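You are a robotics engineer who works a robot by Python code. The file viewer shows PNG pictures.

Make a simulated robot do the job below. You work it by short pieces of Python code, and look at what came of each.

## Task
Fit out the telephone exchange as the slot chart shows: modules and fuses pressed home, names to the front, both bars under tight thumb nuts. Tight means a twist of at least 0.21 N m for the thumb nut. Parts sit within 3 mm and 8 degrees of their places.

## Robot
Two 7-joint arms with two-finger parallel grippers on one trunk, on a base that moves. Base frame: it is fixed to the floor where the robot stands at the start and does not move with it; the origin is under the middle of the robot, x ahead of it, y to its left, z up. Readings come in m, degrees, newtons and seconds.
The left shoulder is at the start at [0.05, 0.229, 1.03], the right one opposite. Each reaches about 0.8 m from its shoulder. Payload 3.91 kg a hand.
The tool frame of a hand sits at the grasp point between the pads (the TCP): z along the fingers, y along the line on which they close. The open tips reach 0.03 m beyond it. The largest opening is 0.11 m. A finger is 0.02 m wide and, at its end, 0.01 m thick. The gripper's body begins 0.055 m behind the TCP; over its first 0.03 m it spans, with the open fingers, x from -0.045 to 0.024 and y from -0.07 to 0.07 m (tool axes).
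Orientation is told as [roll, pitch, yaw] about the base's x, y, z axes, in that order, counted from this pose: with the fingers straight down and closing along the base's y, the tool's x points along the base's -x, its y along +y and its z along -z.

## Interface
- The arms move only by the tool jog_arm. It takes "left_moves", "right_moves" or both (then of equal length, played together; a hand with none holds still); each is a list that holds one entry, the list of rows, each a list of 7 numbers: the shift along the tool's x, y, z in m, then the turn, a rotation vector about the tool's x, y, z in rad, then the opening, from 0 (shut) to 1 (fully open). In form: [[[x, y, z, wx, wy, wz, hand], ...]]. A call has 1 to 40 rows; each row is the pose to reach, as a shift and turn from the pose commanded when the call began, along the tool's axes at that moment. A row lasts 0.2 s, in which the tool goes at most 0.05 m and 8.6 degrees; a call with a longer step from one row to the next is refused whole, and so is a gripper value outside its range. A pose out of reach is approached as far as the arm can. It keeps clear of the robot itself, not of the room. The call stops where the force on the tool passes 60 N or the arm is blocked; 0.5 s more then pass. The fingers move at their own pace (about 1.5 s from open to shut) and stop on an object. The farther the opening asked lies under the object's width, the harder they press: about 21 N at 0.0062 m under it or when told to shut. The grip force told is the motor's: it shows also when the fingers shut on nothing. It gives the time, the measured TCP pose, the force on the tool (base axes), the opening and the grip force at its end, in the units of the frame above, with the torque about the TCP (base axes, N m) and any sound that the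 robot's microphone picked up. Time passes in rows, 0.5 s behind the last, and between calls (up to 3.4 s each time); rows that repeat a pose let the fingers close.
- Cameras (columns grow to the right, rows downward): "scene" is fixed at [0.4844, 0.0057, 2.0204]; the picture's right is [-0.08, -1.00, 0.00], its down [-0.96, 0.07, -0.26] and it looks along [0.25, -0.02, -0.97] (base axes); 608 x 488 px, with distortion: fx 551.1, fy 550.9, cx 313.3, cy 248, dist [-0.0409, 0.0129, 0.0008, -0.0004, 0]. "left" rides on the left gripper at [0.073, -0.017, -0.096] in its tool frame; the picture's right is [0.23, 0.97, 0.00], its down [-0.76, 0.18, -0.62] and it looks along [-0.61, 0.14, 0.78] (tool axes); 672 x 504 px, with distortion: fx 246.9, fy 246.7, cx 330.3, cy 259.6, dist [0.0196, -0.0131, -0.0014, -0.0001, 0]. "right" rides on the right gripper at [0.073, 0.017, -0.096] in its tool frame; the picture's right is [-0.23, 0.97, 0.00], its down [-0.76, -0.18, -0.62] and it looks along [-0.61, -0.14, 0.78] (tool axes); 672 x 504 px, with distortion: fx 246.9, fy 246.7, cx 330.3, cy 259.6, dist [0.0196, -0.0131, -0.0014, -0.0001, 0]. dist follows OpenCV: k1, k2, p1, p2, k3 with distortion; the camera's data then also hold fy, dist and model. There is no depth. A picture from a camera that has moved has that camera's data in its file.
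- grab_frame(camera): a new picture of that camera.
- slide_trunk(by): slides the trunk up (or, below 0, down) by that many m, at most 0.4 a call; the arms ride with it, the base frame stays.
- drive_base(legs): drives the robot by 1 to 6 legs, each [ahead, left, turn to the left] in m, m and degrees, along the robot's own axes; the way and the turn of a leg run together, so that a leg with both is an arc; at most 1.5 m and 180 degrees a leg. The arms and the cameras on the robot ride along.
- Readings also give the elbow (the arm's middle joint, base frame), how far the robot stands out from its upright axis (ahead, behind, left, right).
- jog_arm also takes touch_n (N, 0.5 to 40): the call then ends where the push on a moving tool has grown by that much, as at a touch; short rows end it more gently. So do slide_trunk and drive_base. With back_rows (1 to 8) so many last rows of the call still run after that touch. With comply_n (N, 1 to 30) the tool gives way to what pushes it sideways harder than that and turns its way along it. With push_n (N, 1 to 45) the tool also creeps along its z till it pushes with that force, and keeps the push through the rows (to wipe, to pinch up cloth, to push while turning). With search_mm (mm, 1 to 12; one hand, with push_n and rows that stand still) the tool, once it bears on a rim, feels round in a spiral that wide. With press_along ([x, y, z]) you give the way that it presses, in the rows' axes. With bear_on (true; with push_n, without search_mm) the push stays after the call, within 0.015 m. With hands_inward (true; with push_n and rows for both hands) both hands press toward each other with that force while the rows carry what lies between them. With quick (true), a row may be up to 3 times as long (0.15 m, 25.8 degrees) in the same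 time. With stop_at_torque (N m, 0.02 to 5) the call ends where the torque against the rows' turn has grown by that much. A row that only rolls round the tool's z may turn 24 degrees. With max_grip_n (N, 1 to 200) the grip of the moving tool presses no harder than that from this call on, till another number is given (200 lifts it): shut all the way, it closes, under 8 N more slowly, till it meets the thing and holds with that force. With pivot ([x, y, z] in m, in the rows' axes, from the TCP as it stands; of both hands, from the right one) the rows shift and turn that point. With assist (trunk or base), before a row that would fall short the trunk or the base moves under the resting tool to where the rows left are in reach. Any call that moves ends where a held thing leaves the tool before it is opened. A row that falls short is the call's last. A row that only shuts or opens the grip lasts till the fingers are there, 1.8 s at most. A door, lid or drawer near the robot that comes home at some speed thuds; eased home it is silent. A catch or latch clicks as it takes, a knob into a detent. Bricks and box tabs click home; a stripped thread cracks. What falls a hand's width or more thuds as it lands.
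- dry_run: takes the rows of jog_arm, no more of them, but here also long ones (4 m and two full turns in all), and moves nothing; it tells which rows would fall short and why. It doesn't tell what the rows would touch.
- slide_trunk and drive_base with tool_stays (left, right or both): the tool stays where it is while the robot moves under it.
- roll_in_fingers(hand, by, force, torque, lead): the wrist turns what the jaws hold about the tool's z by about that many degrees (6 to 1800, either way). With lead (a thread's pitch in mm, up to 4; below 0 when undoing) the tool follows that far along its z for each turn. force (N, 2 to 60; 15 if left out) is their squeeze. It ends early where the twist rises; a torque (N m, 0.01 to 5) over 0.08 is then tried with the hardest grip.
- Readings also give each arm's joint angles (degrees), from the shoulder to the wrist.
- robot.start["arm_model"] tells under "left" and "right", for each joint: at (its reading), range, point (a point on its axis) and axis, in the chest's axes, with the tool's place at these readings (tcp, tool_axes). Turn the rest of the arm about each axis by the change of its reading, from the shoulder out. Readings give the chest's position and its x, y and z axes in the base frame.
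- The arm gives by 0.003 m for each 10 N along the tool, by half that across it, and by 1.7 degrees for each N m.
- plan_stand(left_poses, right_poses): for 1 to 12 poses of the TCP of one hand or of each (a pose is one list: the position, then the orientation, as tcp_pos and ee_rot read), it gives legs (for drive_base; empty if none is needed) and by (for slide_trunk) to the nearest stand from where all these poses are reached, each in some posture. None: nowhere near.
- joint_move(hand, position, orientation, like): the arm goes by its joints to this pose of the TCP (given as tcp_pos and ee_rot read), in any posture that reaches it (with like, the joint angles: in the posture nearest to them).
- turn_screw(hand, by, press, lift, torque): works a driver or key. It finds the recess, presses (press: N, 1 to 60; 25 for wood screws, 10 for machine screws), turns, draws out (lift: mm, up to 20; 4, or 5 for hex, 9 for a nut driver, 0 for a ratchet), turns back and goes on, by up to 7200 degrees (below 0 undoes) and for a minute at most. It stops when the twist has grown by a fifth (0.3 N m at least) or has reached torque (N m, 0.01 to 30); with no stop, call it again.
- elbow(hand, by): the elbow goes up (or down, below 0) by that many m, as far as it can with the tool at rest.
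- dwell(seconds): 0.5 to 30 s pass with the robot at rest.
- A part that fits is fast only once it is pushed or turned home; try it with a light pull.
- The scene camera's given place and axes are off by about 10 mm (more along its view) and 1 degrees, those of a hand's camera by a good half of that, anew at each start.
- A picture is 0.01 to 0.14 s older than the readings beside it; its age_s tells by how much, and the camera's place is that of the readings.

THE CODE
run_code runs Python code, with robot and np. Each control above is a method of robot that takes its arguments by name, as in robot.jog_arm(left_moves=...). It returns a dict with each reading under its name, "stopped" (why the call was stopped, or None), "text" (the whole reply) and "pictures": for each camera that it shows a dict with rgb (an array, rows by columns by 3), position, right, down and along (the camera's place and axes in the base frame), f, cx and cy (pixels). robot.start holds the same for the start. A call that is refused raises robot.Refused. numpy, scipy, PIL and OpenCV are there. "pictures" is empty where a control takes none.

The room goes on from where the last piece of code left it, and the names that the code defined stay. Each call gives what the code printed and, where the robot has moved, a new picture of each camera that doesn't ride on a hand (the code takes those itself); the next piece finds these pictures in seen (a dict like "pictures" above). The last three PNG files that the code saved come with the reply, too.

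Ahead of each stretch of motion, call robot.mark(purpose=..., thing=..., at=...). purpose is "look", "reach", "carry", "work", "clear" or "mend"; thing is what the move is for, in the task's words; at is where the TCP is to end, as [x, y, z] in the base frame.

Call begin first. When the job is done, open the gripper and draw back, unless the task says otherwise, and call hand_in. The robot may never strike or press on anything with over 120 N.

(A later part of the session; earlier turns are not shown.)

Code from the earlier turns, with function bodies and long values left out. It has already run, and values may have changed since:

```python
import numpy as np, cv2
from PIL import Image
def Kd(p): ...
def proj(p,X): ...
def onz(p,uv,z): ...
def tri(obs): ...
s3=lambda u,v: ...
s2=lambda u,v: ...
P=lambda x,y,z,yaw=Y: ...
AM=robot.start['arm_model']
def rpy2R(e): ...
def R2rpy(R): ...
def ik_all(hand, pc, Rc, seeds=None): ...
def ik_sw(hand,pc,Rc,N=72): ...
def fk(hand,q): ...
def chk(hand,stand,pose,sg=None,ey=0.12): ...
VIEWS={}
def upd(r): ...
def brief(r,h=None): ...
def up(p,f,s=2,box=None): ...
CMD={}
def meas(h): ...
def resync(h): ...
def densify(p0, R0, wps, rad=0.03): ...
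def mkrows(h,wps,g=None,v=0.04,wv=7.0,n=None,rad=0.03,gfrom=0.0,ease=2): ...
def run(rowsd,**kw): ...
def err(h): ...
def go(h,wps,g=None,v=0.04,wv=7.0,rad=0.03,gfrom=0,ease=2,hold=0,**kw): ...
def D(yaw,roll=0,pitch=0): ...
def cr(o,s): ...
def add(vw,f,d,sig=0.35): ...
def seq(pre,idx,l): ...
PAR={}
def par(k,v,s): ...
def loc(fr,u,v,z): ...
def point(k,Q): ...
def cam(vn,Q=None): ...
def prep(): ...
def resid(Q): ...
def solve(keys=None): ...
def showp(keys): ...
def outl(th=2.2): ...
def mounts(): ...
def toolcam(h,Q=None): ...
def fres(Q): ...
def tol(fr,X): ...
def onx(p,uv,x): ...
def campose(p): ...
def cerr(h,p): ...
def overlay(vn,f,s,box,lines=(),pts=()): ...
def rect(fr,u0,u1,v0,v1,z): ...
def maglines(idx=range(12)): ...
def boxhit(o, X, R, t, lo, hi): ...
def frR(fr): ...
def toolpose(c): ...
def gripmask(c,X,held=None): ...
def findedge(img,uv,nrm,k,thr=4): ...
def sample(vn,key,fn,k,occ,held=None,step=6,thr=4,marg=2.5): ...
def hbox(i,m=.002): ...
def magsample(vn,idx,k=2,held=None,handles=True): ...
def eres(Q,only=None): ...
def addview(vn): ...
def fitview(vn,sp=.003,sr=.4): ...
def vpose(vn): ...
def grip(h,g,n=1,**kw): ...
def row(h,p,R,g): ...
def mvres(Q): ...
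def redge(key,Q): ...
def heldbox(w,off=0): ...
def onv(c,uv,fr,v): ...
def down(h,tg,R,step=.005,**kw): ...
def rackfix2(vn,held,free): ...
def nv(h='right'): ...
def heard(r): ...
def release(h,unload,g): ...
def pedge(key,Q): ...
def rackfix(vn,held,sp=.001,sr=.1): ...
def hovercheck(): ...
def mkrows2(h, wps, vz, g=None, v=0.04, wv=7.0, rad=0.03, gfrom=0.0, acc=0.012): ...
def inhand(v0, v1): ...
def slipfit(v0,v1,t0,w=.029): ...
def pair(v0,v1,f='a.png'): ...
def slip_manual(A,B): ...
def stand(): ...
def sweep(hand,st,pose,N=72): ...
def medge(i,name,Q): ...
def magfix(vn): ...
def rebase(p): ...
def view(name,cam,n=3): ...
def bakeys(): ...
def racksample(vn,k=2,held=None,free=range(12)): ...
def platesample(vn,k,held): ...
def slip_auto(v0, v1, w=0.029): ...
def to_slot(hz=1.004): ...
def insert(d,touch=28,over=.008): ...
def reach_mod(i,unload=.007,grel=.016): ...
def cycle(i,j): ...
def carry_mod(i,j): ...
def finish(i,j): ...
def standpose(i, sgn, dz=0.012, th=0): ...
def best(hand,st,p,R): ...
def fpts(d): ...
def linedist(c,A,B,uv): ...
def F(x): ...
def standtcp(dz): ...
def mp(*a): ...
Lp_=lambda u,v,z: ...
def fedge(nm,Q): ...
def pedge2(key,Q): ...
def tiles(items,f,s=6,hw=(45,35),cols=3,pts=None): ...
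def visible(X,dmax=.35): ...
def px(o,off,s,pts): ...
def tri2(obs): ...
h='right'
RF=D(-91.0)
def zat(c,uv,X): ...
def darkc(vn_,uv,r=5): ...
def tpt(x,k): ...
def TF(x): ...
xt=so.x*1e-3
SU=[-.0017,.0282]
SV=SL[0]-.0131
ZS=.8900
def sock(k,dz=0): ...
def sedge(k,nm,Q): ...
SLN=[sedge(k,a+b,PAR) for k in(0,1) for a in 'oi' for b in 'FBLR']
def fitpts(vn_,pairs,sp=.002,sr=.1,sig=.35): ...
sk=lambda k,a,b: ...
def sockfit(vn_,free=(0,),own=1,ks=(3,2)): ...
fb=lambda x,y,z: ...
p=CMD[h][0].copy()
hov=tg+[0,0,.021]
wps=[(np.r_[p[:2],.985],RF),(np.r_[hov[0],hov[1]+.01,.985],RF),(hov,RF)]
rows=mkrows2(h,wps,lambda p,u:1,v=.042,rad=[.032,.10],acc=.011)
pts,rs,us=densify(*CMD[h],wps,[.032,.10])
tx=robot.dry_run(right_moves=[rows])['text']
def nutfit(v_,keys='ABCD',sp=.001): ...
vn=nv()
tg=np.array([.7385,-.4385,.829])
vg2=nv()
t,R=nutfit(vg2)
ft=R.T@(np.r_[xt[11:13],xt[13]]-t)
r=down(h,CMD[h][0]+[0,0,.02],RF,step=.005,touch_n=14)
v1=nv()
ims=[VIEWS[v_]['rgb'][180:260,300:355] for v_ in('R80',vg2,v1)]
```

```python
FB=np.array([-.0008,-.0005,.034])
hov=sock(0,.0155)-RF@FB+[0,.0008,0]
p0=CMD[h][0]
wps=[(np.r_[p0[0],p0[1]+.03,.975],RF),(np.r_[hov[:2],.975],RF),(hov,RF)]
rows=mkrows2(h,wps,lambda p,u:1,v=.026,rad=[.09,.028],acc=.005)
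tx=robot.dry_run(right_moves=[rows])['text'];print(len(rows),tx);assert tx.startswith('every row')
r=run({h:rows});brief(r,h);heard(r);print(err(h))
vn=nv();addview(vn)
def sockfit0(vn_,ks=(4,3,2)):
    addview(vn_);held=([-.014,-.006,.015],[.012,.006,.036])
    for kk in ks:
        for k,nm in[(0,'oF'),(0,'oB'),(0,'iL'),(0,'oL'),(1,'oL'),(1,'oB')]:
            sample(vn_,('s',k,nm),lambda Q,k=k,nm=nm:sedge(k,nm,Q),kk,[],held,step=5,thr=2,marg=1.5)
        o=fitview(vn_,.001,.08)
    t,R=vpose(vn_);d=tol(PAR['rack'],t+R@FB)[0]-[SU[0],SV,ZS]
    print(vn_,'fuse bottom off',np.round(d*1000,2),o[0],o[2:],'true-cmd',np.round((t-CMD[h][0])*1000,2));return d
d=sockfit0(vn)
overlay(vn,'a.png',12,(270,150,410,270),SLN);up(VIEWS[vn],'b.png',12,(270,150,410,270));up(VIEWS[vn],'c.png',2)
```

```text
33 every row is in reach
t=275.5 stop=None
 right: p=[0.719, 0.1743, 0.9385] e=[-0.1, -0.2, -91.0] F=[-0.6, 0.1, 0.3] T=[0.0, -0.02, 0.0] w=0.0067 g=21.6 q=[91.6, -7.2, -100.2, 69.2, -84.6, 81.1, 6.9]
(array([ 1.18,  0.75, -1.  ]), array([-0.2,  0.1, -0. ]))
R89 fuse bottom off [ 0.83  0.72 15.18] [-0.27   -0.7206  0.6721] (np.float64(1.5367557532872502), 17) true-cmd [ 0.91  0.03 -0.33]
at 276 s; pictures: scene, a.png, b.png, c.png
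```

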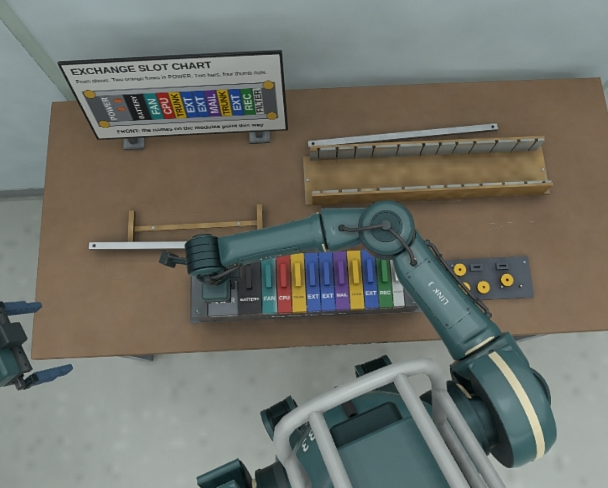

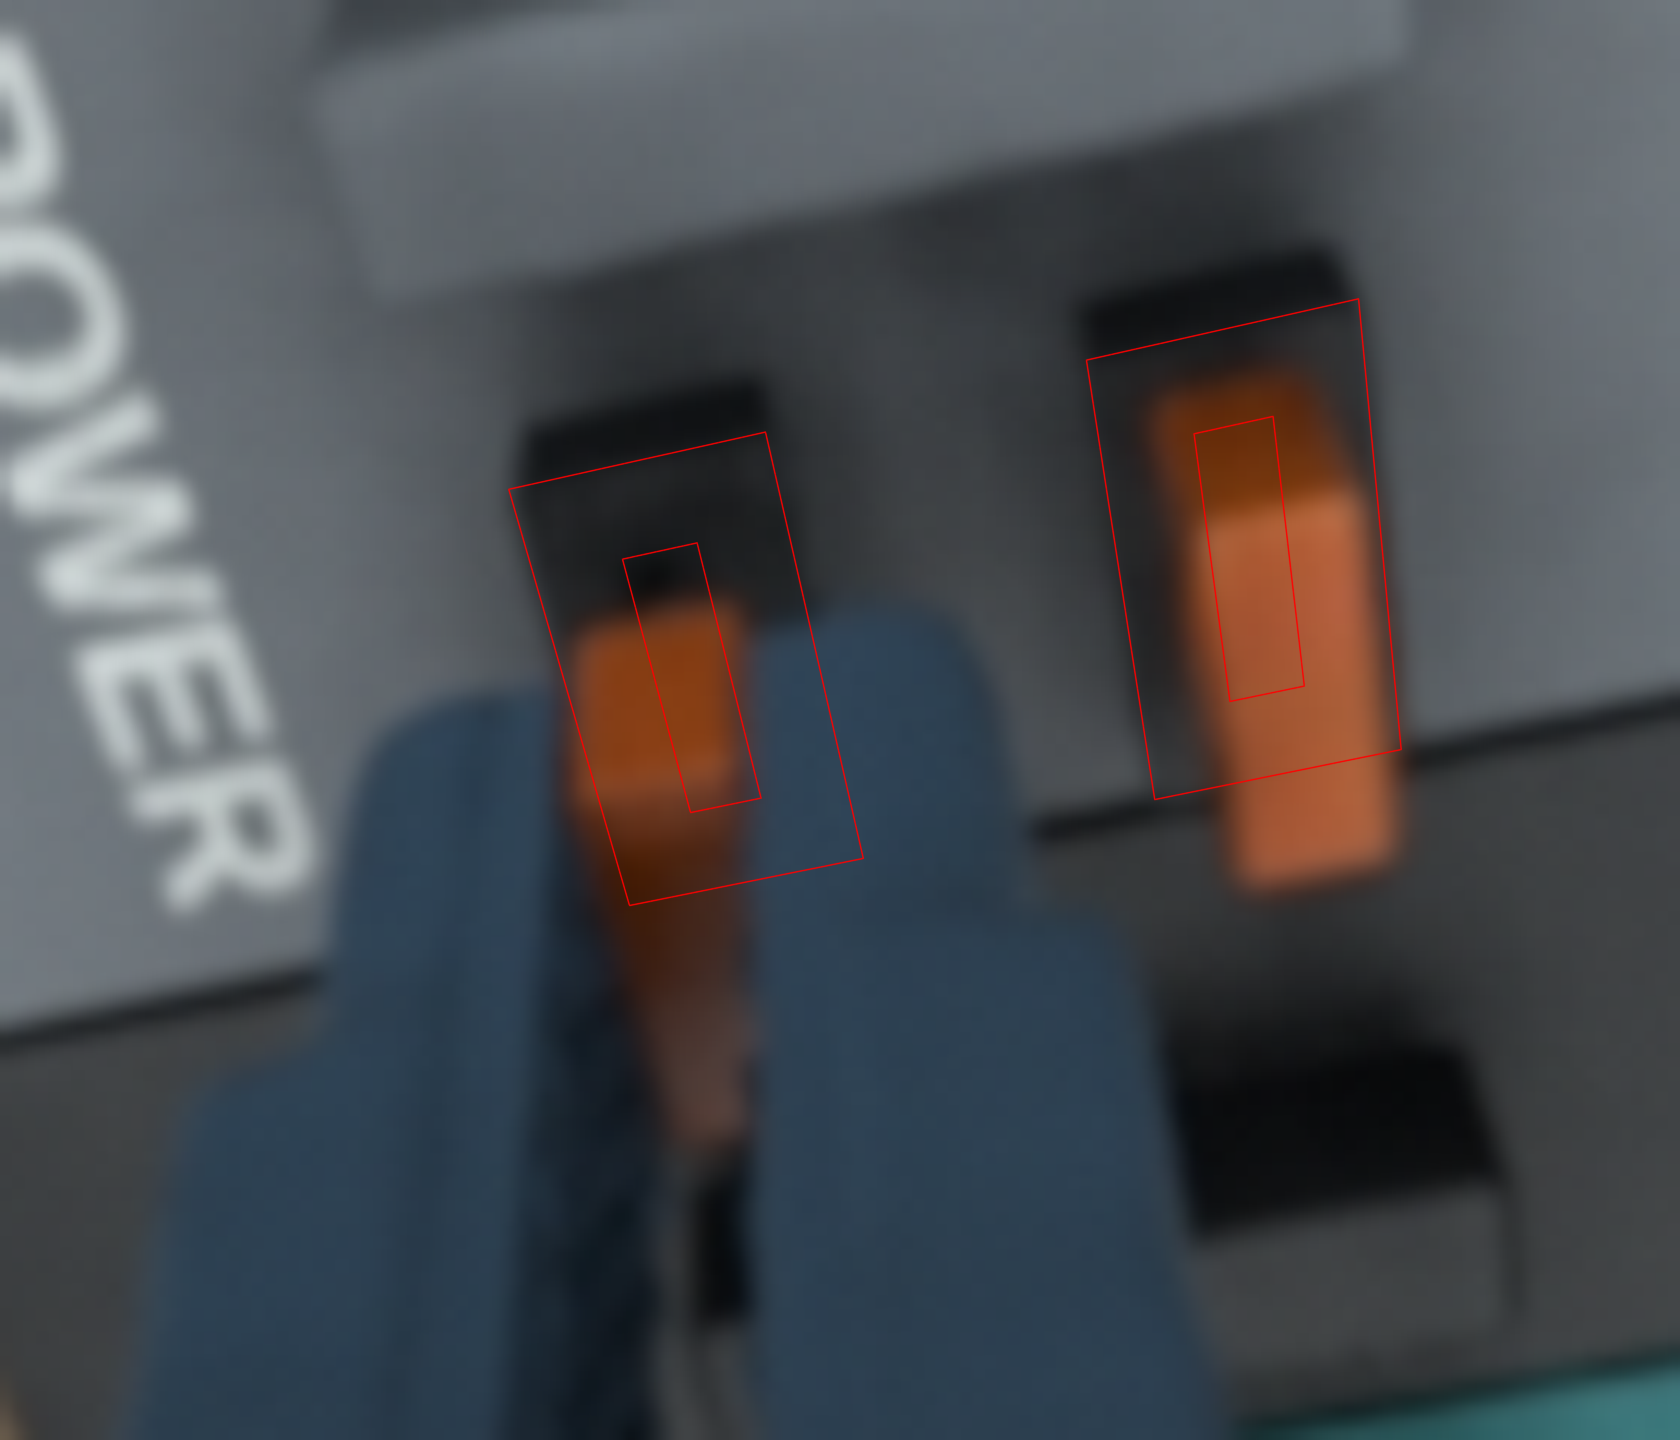

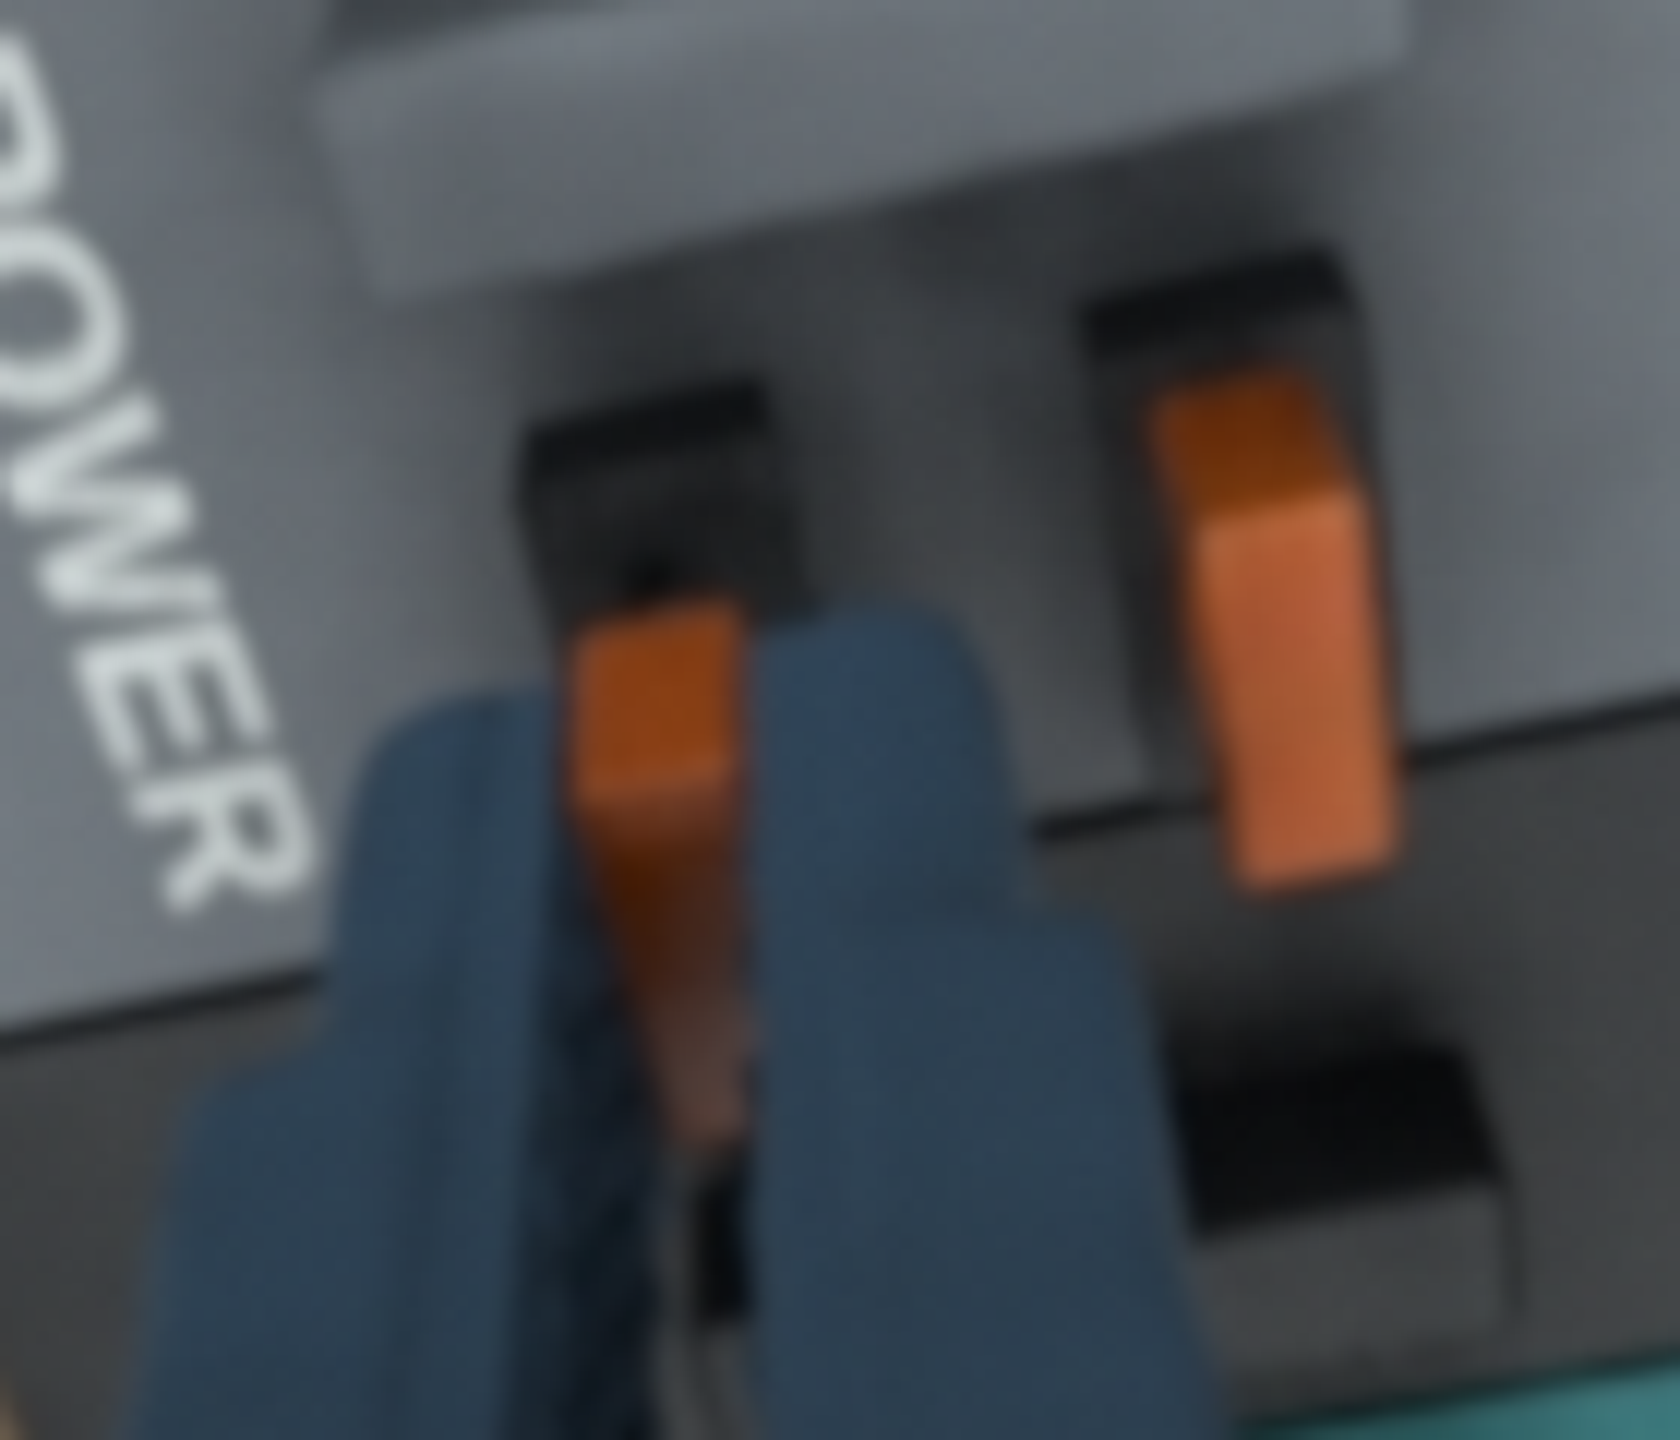

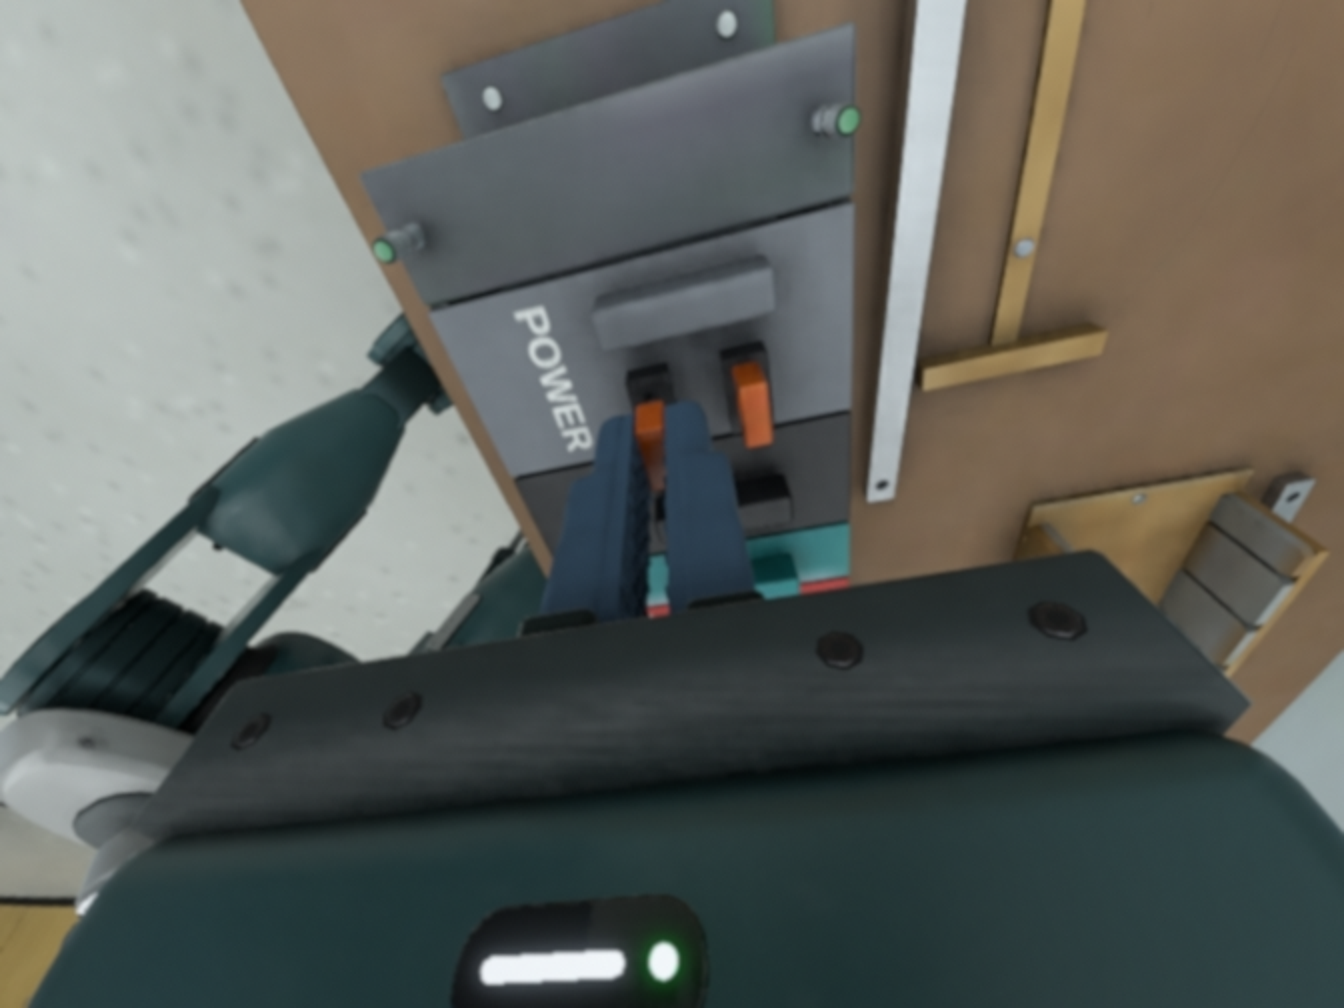

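```python
p=CMD[h][0].copy()
robot.mark(purpose='work',thing='second fuse',at=(sock(0)-RF@FB).tolist())
r=run({h:[row(h,p+[-.0006,-.0008,-.004],RF,0.)]});brief(r,h)
r=run({h:[[0,0,0,0,0,0,0.]]*3},push_n=16,search_mm=3);brief(r,h);print(r['text'].split('chest axes')[1])
vn=nv();d=sockfit0(vn);overlay(vn,'a.png',12,(270,160,410,280),SLN)
```

```text
t=276.0 stop=None
 right: p=[0.7168, 0.1744, 0.9356] e=[-0.2, -0.2, -91.0] F=[0.0, 0.0, 0.2] T=[-0.02, -0.02, -0.01] w=0.0067 g=21.0 q=[91.3, -7.3, -100.4, 69.3, -84.8, 80.8, 7.0]
t=279.2 stop=stopped in row 3 (right hand): it sank and bears again, or is held from two sides; the commanded pose is now the measured one
 right: p=[0.7178, 0.1745, 0.9239] e=[0.0, 0.1, -91.1] F=[-0.1, -0.2, 0.1] T=[-0.01, 0.05, -0.02] w=0.0067 g=20.5 q=[90.3, -7.1, -101.2, 69.7, -85.8, 79.5, 7.3]
: [[0.9402, 0.3407, 0.0001], [-0.3407, 0.9402, 0.0], [-0.0001, -0.0001, 1.0]]
heard: snap
stopped in row 3 (right hand): it sank and bears again, or is held from two sides; the commanded pose is now the measured one
R90 fuse bottom off [ 0.23  2.27 -0.25] [ 0.2965  0.4586 -0.1533] (np.float64(0.8719787548655975), 11) true-cmd [ 0.3   0.46 -0.15]
at 279 s; pictures: scene, a.png
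```

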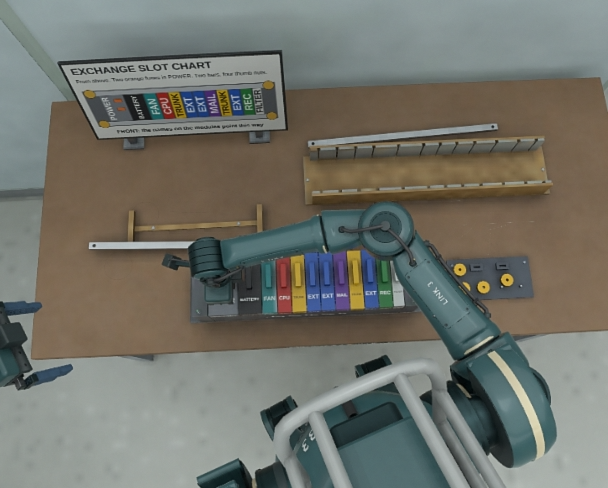

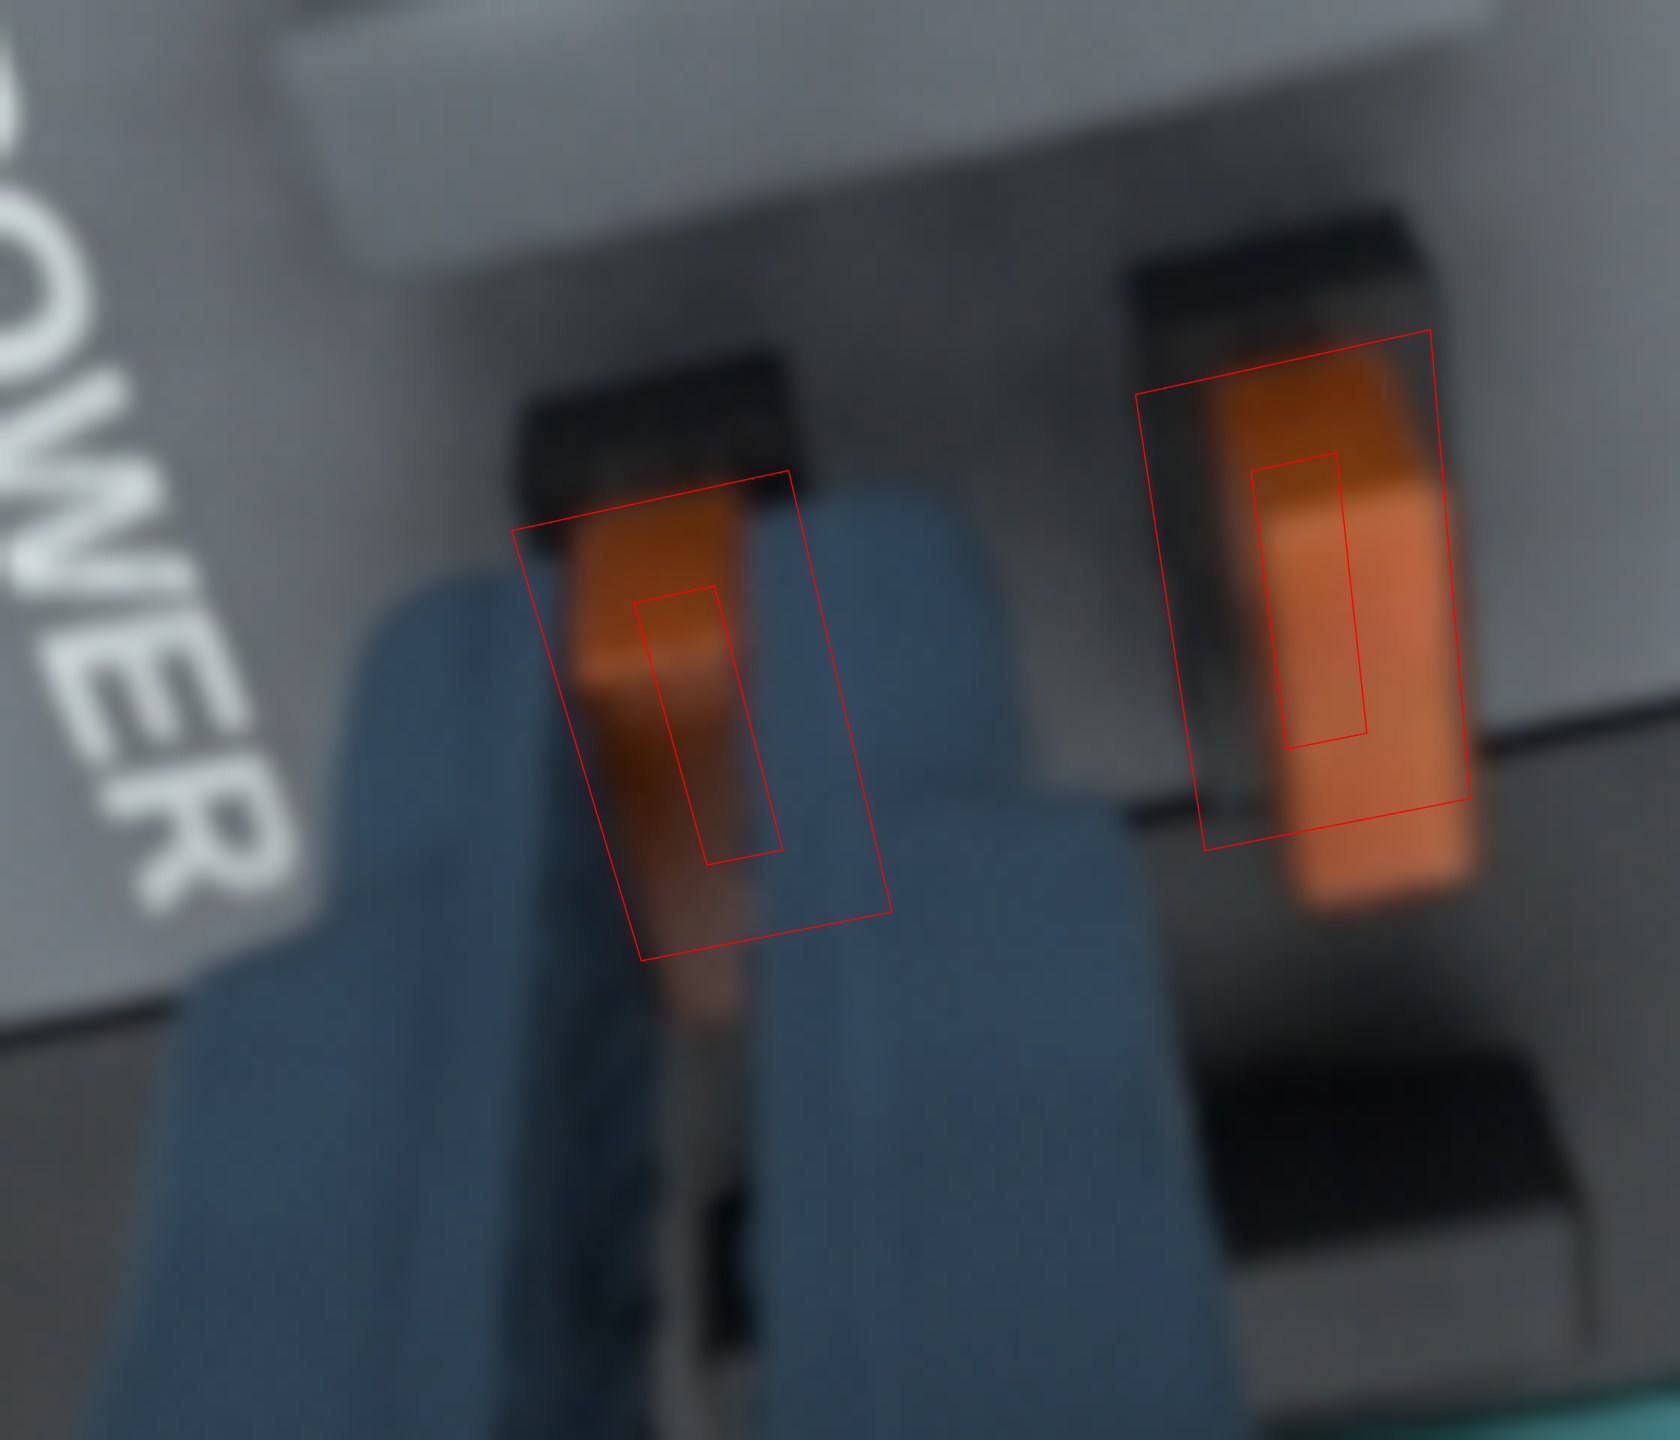

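```python
st=stand();print(st,AM['left']['range'],AM['right']['range'])
b1L=np.array([0.8466,0.4877,0.807]);b1R=np.array([0.8241,0.0442,0.790]);b1=(b1L+b1R)/2
for nm,p in [('b1',b1+[0,0,.02]),('b1up',b1+[0,0,.15]),('front',loc(PAR['rack'],-.054,0,.912)),('frontup',loc(PAR['rack'],-.054,0,.96)),('obsL',np.array([.70,.25,1.0]))]:
    for yaw in(-91,-1,89):
        print(nm,yaw,best('left',st,p,D(yaw)))
for s_ in [st,(.375,-.1,25,1.17),(.375,-.1,25,1.08),(.372,-.07,20,1.08),(.372,-.07,20,1.0),(.372,-.07,30,1.1)]:
    print(s_,[ (best('right',s_,np.array(p),D(-91)) or [None])[0] for p in([1.08,-.25,.81],[1.08,-.25,.90],[.77,.011,.912])])
tiles([('R81',b1R),('R89',b1R),('R75',b1R),('R76',b1R+[0,.01,0]),('R89',np.array([1.07,-.028,.79])),('R72',np.array([1.0886,-.4715,.79]))],'a.png',s=12,hw=(26,26),cols=3)
```

```text
(0.3358, -0.0835, np.float64(19.918982267458222), 1.1687) [[-66.0, 170.0], [-23.0, 147.0], [-147.0, 147.0], [2.0, 144.0], [-164.0, 164.0], [-115.0, 115.0], [-172.0, 172.0]] [[-66.0, 170.0], [-23.0, 147.0], [-147.0, 147.0], [2.0, 144.0], [-164.0, 164.0], [-115.0, 115.0], [-172.0, 172.0]]
b1 -91 [(41, [77, 18, -97, 52, -93, 73, 104], [0.55, 0.32, 1.1]), (41, [77, 18, -97, 52, 87, -73, -76], [0.55, 0.32, 1.1])]
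b1 -1 [(6, [49, -16, 18, 52, 156, 97, 156], [0.56, 0.15, 0.99]), (41, [77, 18, -97, 52, 87, -73, 14], [0.55, 0.32, 1.1])]
b1 89 [(41, [77, 18, -97, 52, -93, 73, -76], [0.55, 0.32, 1.1]), (41, [77, 18, -97, 52, 87, -73, 104], [0.55, 0.32, 1.1])]
b1up -91 [(35, [95, 22, -107, 62, -78, 79, 107], [0.55, 0.34, 1.19]), (35, [95, 22, -107, 62, 102, -79, -73], [0.55, 0.34, 1.19])]
b1up -1 [(10, [87, 23, -91, 62, -91, 87, -162], [0.55, 0.34, 1.15]), (35, [95, 22, -107, 62, 102, -79, 17], [0.55, 0.34, 1.19])]
b1up 89 [(35, [95, 22, -107, 62, -78, 79, -73], [0.55, 0.34, 1.19]), (35, [95, 22, -107, 62, 102, -79, 107], [0.55, 0.34, 1.19])]
front -91 [(13, [122, -5, -132, 109, -63, 42, 158], [0.57, 0.2, 1.32]), (34, [90, 12, -103, 109, 86, -78, -14], [0.58, 0.29, 1.17])]
front -1 [(34, [90, 12, -103, 109, -94, 78, -104], [0.58, 0.29, 1.17]), (34, [90, 12, -103, 109, 86, -78, 76], [0.58, 0.29, 1.17])]
front 89 [(34, [90, 12, -103, 109, -94, 78, -14], [0.58, 0.29, 1.17]), (13, [122, -5, -132, 109, 117, -42, 158], [0.57, 0.2, 1.32])]
frontup -91 [(17, [129, -3, -130, 110, -54, 45, 152], [0.55, 0.2, 1.35]), (34, [97, 12, -100, 110, 93, -80, -14], [0.58, 0.3, 1.2])]
frontup -1 [(34, [97, 12, -100, 110, -87, 80, -104], [0.58, 0.3, 1.2]), (34, [97, 12, -100, 110, 93, -80, 76], [0.58, 0.3, 1.2])]
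frontup 89 [(34, [97, 12, -100, 110, -87, 80, -14], [0.58, 0.3, 1.2]), (17, [129, -3, -130, 110, 126, -45, 152], [0.55, 0.2, 1.35])]
obsL -91 [(33, [107, 44, -108, 104, -80, 81, 126], [0.45, 0.42, 1.23]), (33, [107, 44, -108, 104, 100, -81, -54], [0.45, 0.42, 1.23])]
obsL -1 [(29, [102, 45, -101, 104, -83, 85, -143], [0.45, 0.42, 1.21]), (33, [107, 44, -108, 104, 100, -81, 36], [0.45, 0.42, 1.23])]
obsL 89 [(33, [107, 44, -108, 104, -80, 81, -54], [0.45, 0.42, 1.23]), (33, [107, 44, -108, 104, 100, -81, 126], [0.45, 0.42, 1.23])]
(0.3358, -0.0835, np.float64(19.918982267458222), 1.1687) [None, None, (38, [95, 23, -108, 98, -88, 73, 5], [0.77, -0.28, 1.19])]
(0.375, -0.1, 25, 1.17) [(36, [78, 38, -108, 38, -75, 67, -66], [0.82, -0.34, 1.11]), (38, [88, 45, -105, 50, -80, 76, -60], [0.81, -0.37, 1.16]), (37, [96, 25, -109, 107, -90, 72, 16], [0.83, -0.27, 1.19])]
(0.375, -0.1, 25, 1.08) [(38, [88, 45, -105, 50, -80, 76, -60], [0.81, -0.37, 1.07]), (31, [103, 45, -115, 53, -73, 83, -60], [0.81, -0.38, 1.12]), (36, [112, 25, -111, 108, -74, 74, 13], [0.81, -0.28, 1.18])]
(0.372, -0.07, 20, 1.08) [(36, [88, 36, -109, 39, -75, 76, -68], [0.8, -0.34, 1.07]), (30, [99, 38, -112, 42, -73, 85, -67], [0.8, -0.35, 1.11]), (35, [111, 24, -110, 108, -74, 74, 9], [0.79, -0.28, 1.18])]
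(0.372, -0.07, 20, 1.0) [(31, [98, 38, -111, 43, -74, 84, -67], [0.8, -0.35, 1.03]), (23, [109, 35, -120, 38, -66, 91, -69], [0.79, -0.33, 1.08]), (35, [125, 23, -112, 105, -60, 77, 3], [0.76, -0.28, 1.16])]
(0.372, -0.07, 30, 1.1) [(41, [86, 57, -105, 55, -81, 74, -62], [0.81, -0.37, 1.08]), (32, [101, 59, -112, 59, -79, 82, -60], [0.81, -0.38, 1.13]), (26, [116, 35, -120, 118, -77, 69, 15], [0.82, -0.27, 1.21])]
R81 (389, 218, 441, 270)
R89 (413, 216, 465, 268)
R75 (65, 62, 117, 114)
R76 (-32, 79, 19, 131)
R89 (616, 222, 668, 274)
R72 (82, 274, 134, 326)
Traceback (most recent call last):
  File "code102", line 8, in <module>
    tiles([('R81',b1R),('R89',b1R),('R75',b1R),('R76',b1R+[0,.01,0]),('R89',np.array([1.07,-.028,.79])),('R72',np.array([1.0886,-.4715,.79]))],'a.png',s=12,hw=(26,26),cols=3)
    ~~~~~^^^^^^^^^^^^^^^^^^^^^^^^^^^^^^^^^^^^^^^^^^^^^^^^^^^^^^^^^^^^^^^^^^^^^^^^^^^^^^^^^^^^^^^^^^^^^^^^^^^^^^^^^^^^^^^^^^^^^^^^^^^^^^^^^^^^^^^^^^^^^^^^^^^^^^^^^^^^^^^^^^^^^
  File "code84", line 10, in tiles
    Image.fromarray(np.vstack([np.hstack(ims[i:i+cols]) for i in range(0,len(ims),cols)])).save(f)
                    ~~~~~~~~~^^^^^^^^^^^^^^^^^^^^^^^^^^^^^^^^^^^^^^^^^^^^^^^^^^^^^^^^^^^^
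ValueError: all the input array dimensions except for the concatenation axis must match exactly, but along dimension 1, the array at index 0 has size 1872 and the array at index 1 has size 1860
at 279 s; pictures: none, as the robot has not moved
```

```python
def tiles(items,f,s=6,hw=(45,35),cols=3):
    ims=[]
    for vn_,X in items:
        c=proj(cam(vn_),X)[0];x0,y0=int(np.floor(c[0]-hw[0])),int(np.floor(c[1]-hw[1]));b=(x0,y0,x0+2*hw[0],y0+2*hw[1])
        im=Image.fromarray(VIEWS[vn_]['rgb']).crop(b);im=np.array(im.resize((im.width*s,im.height*s),Image.BICUBIC))
        cv2.putText(im,f'{vn_} {b[:2]}',(5,18),0,.6,(0,255,0),1);ims.append(im);print(vn_,b)
    while len(ims)%cols: ims.append(np.zeros_like(ims[0]))
    Image.fromarray(np.vstack([np.hstack(ims[i:i+cols]) for i in range(0,len(ims),cols)])).save(f)
tiles([('R81',b1R),('R89',b1R),('R75',b1R),('R70',b1R),('R89',np.array([1.07,-.028,.79])),('R72',np.array([1.0886,-.4715,.79]))],'a.png',s=12,hw=(26,26),cols=3)
S_={k:point('st'+k,PAR) for k in('FL','BL','FR','BR')};print(S_)
tiles([('R81',S_['FL']),('R89',S_['FL']),('R89',S_['BL']),('R85',S_['FL']),('R76',S_['BR']),('R81',S_['BL'])],'b.png',s=9,hw=(36,30),cols=3)
```

```text
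R81 (389, 218, 441, 270)
R89 (413, 216, 465, 268)
R75 (65, 62, 117, 114)
R70 (225, 228, 277, 280)
R89 (616, 222, 668, 274)
R72 (82, 274, 134, 326)
{'FL': array([0.6662, 0.2349, 0.9019]), 'BL': array([0.7741, 0.233 , 0.9019]), 'FR': array([ 0.6583, -0.2089,  0.9019]), 'BR': array([ 0.7662, -0.2108,  0.9019])}
R81 (95, 102, 167, 162)
R89 (154, 94, 226, 154)
R89 (386, 29, 458, 89)
R85 (78, 113, 150, 173)
R76 (344, 82, 416, 142)
R81 (316, 38, 388, 98)
at 279 s; pictures: a.png, b.png
```

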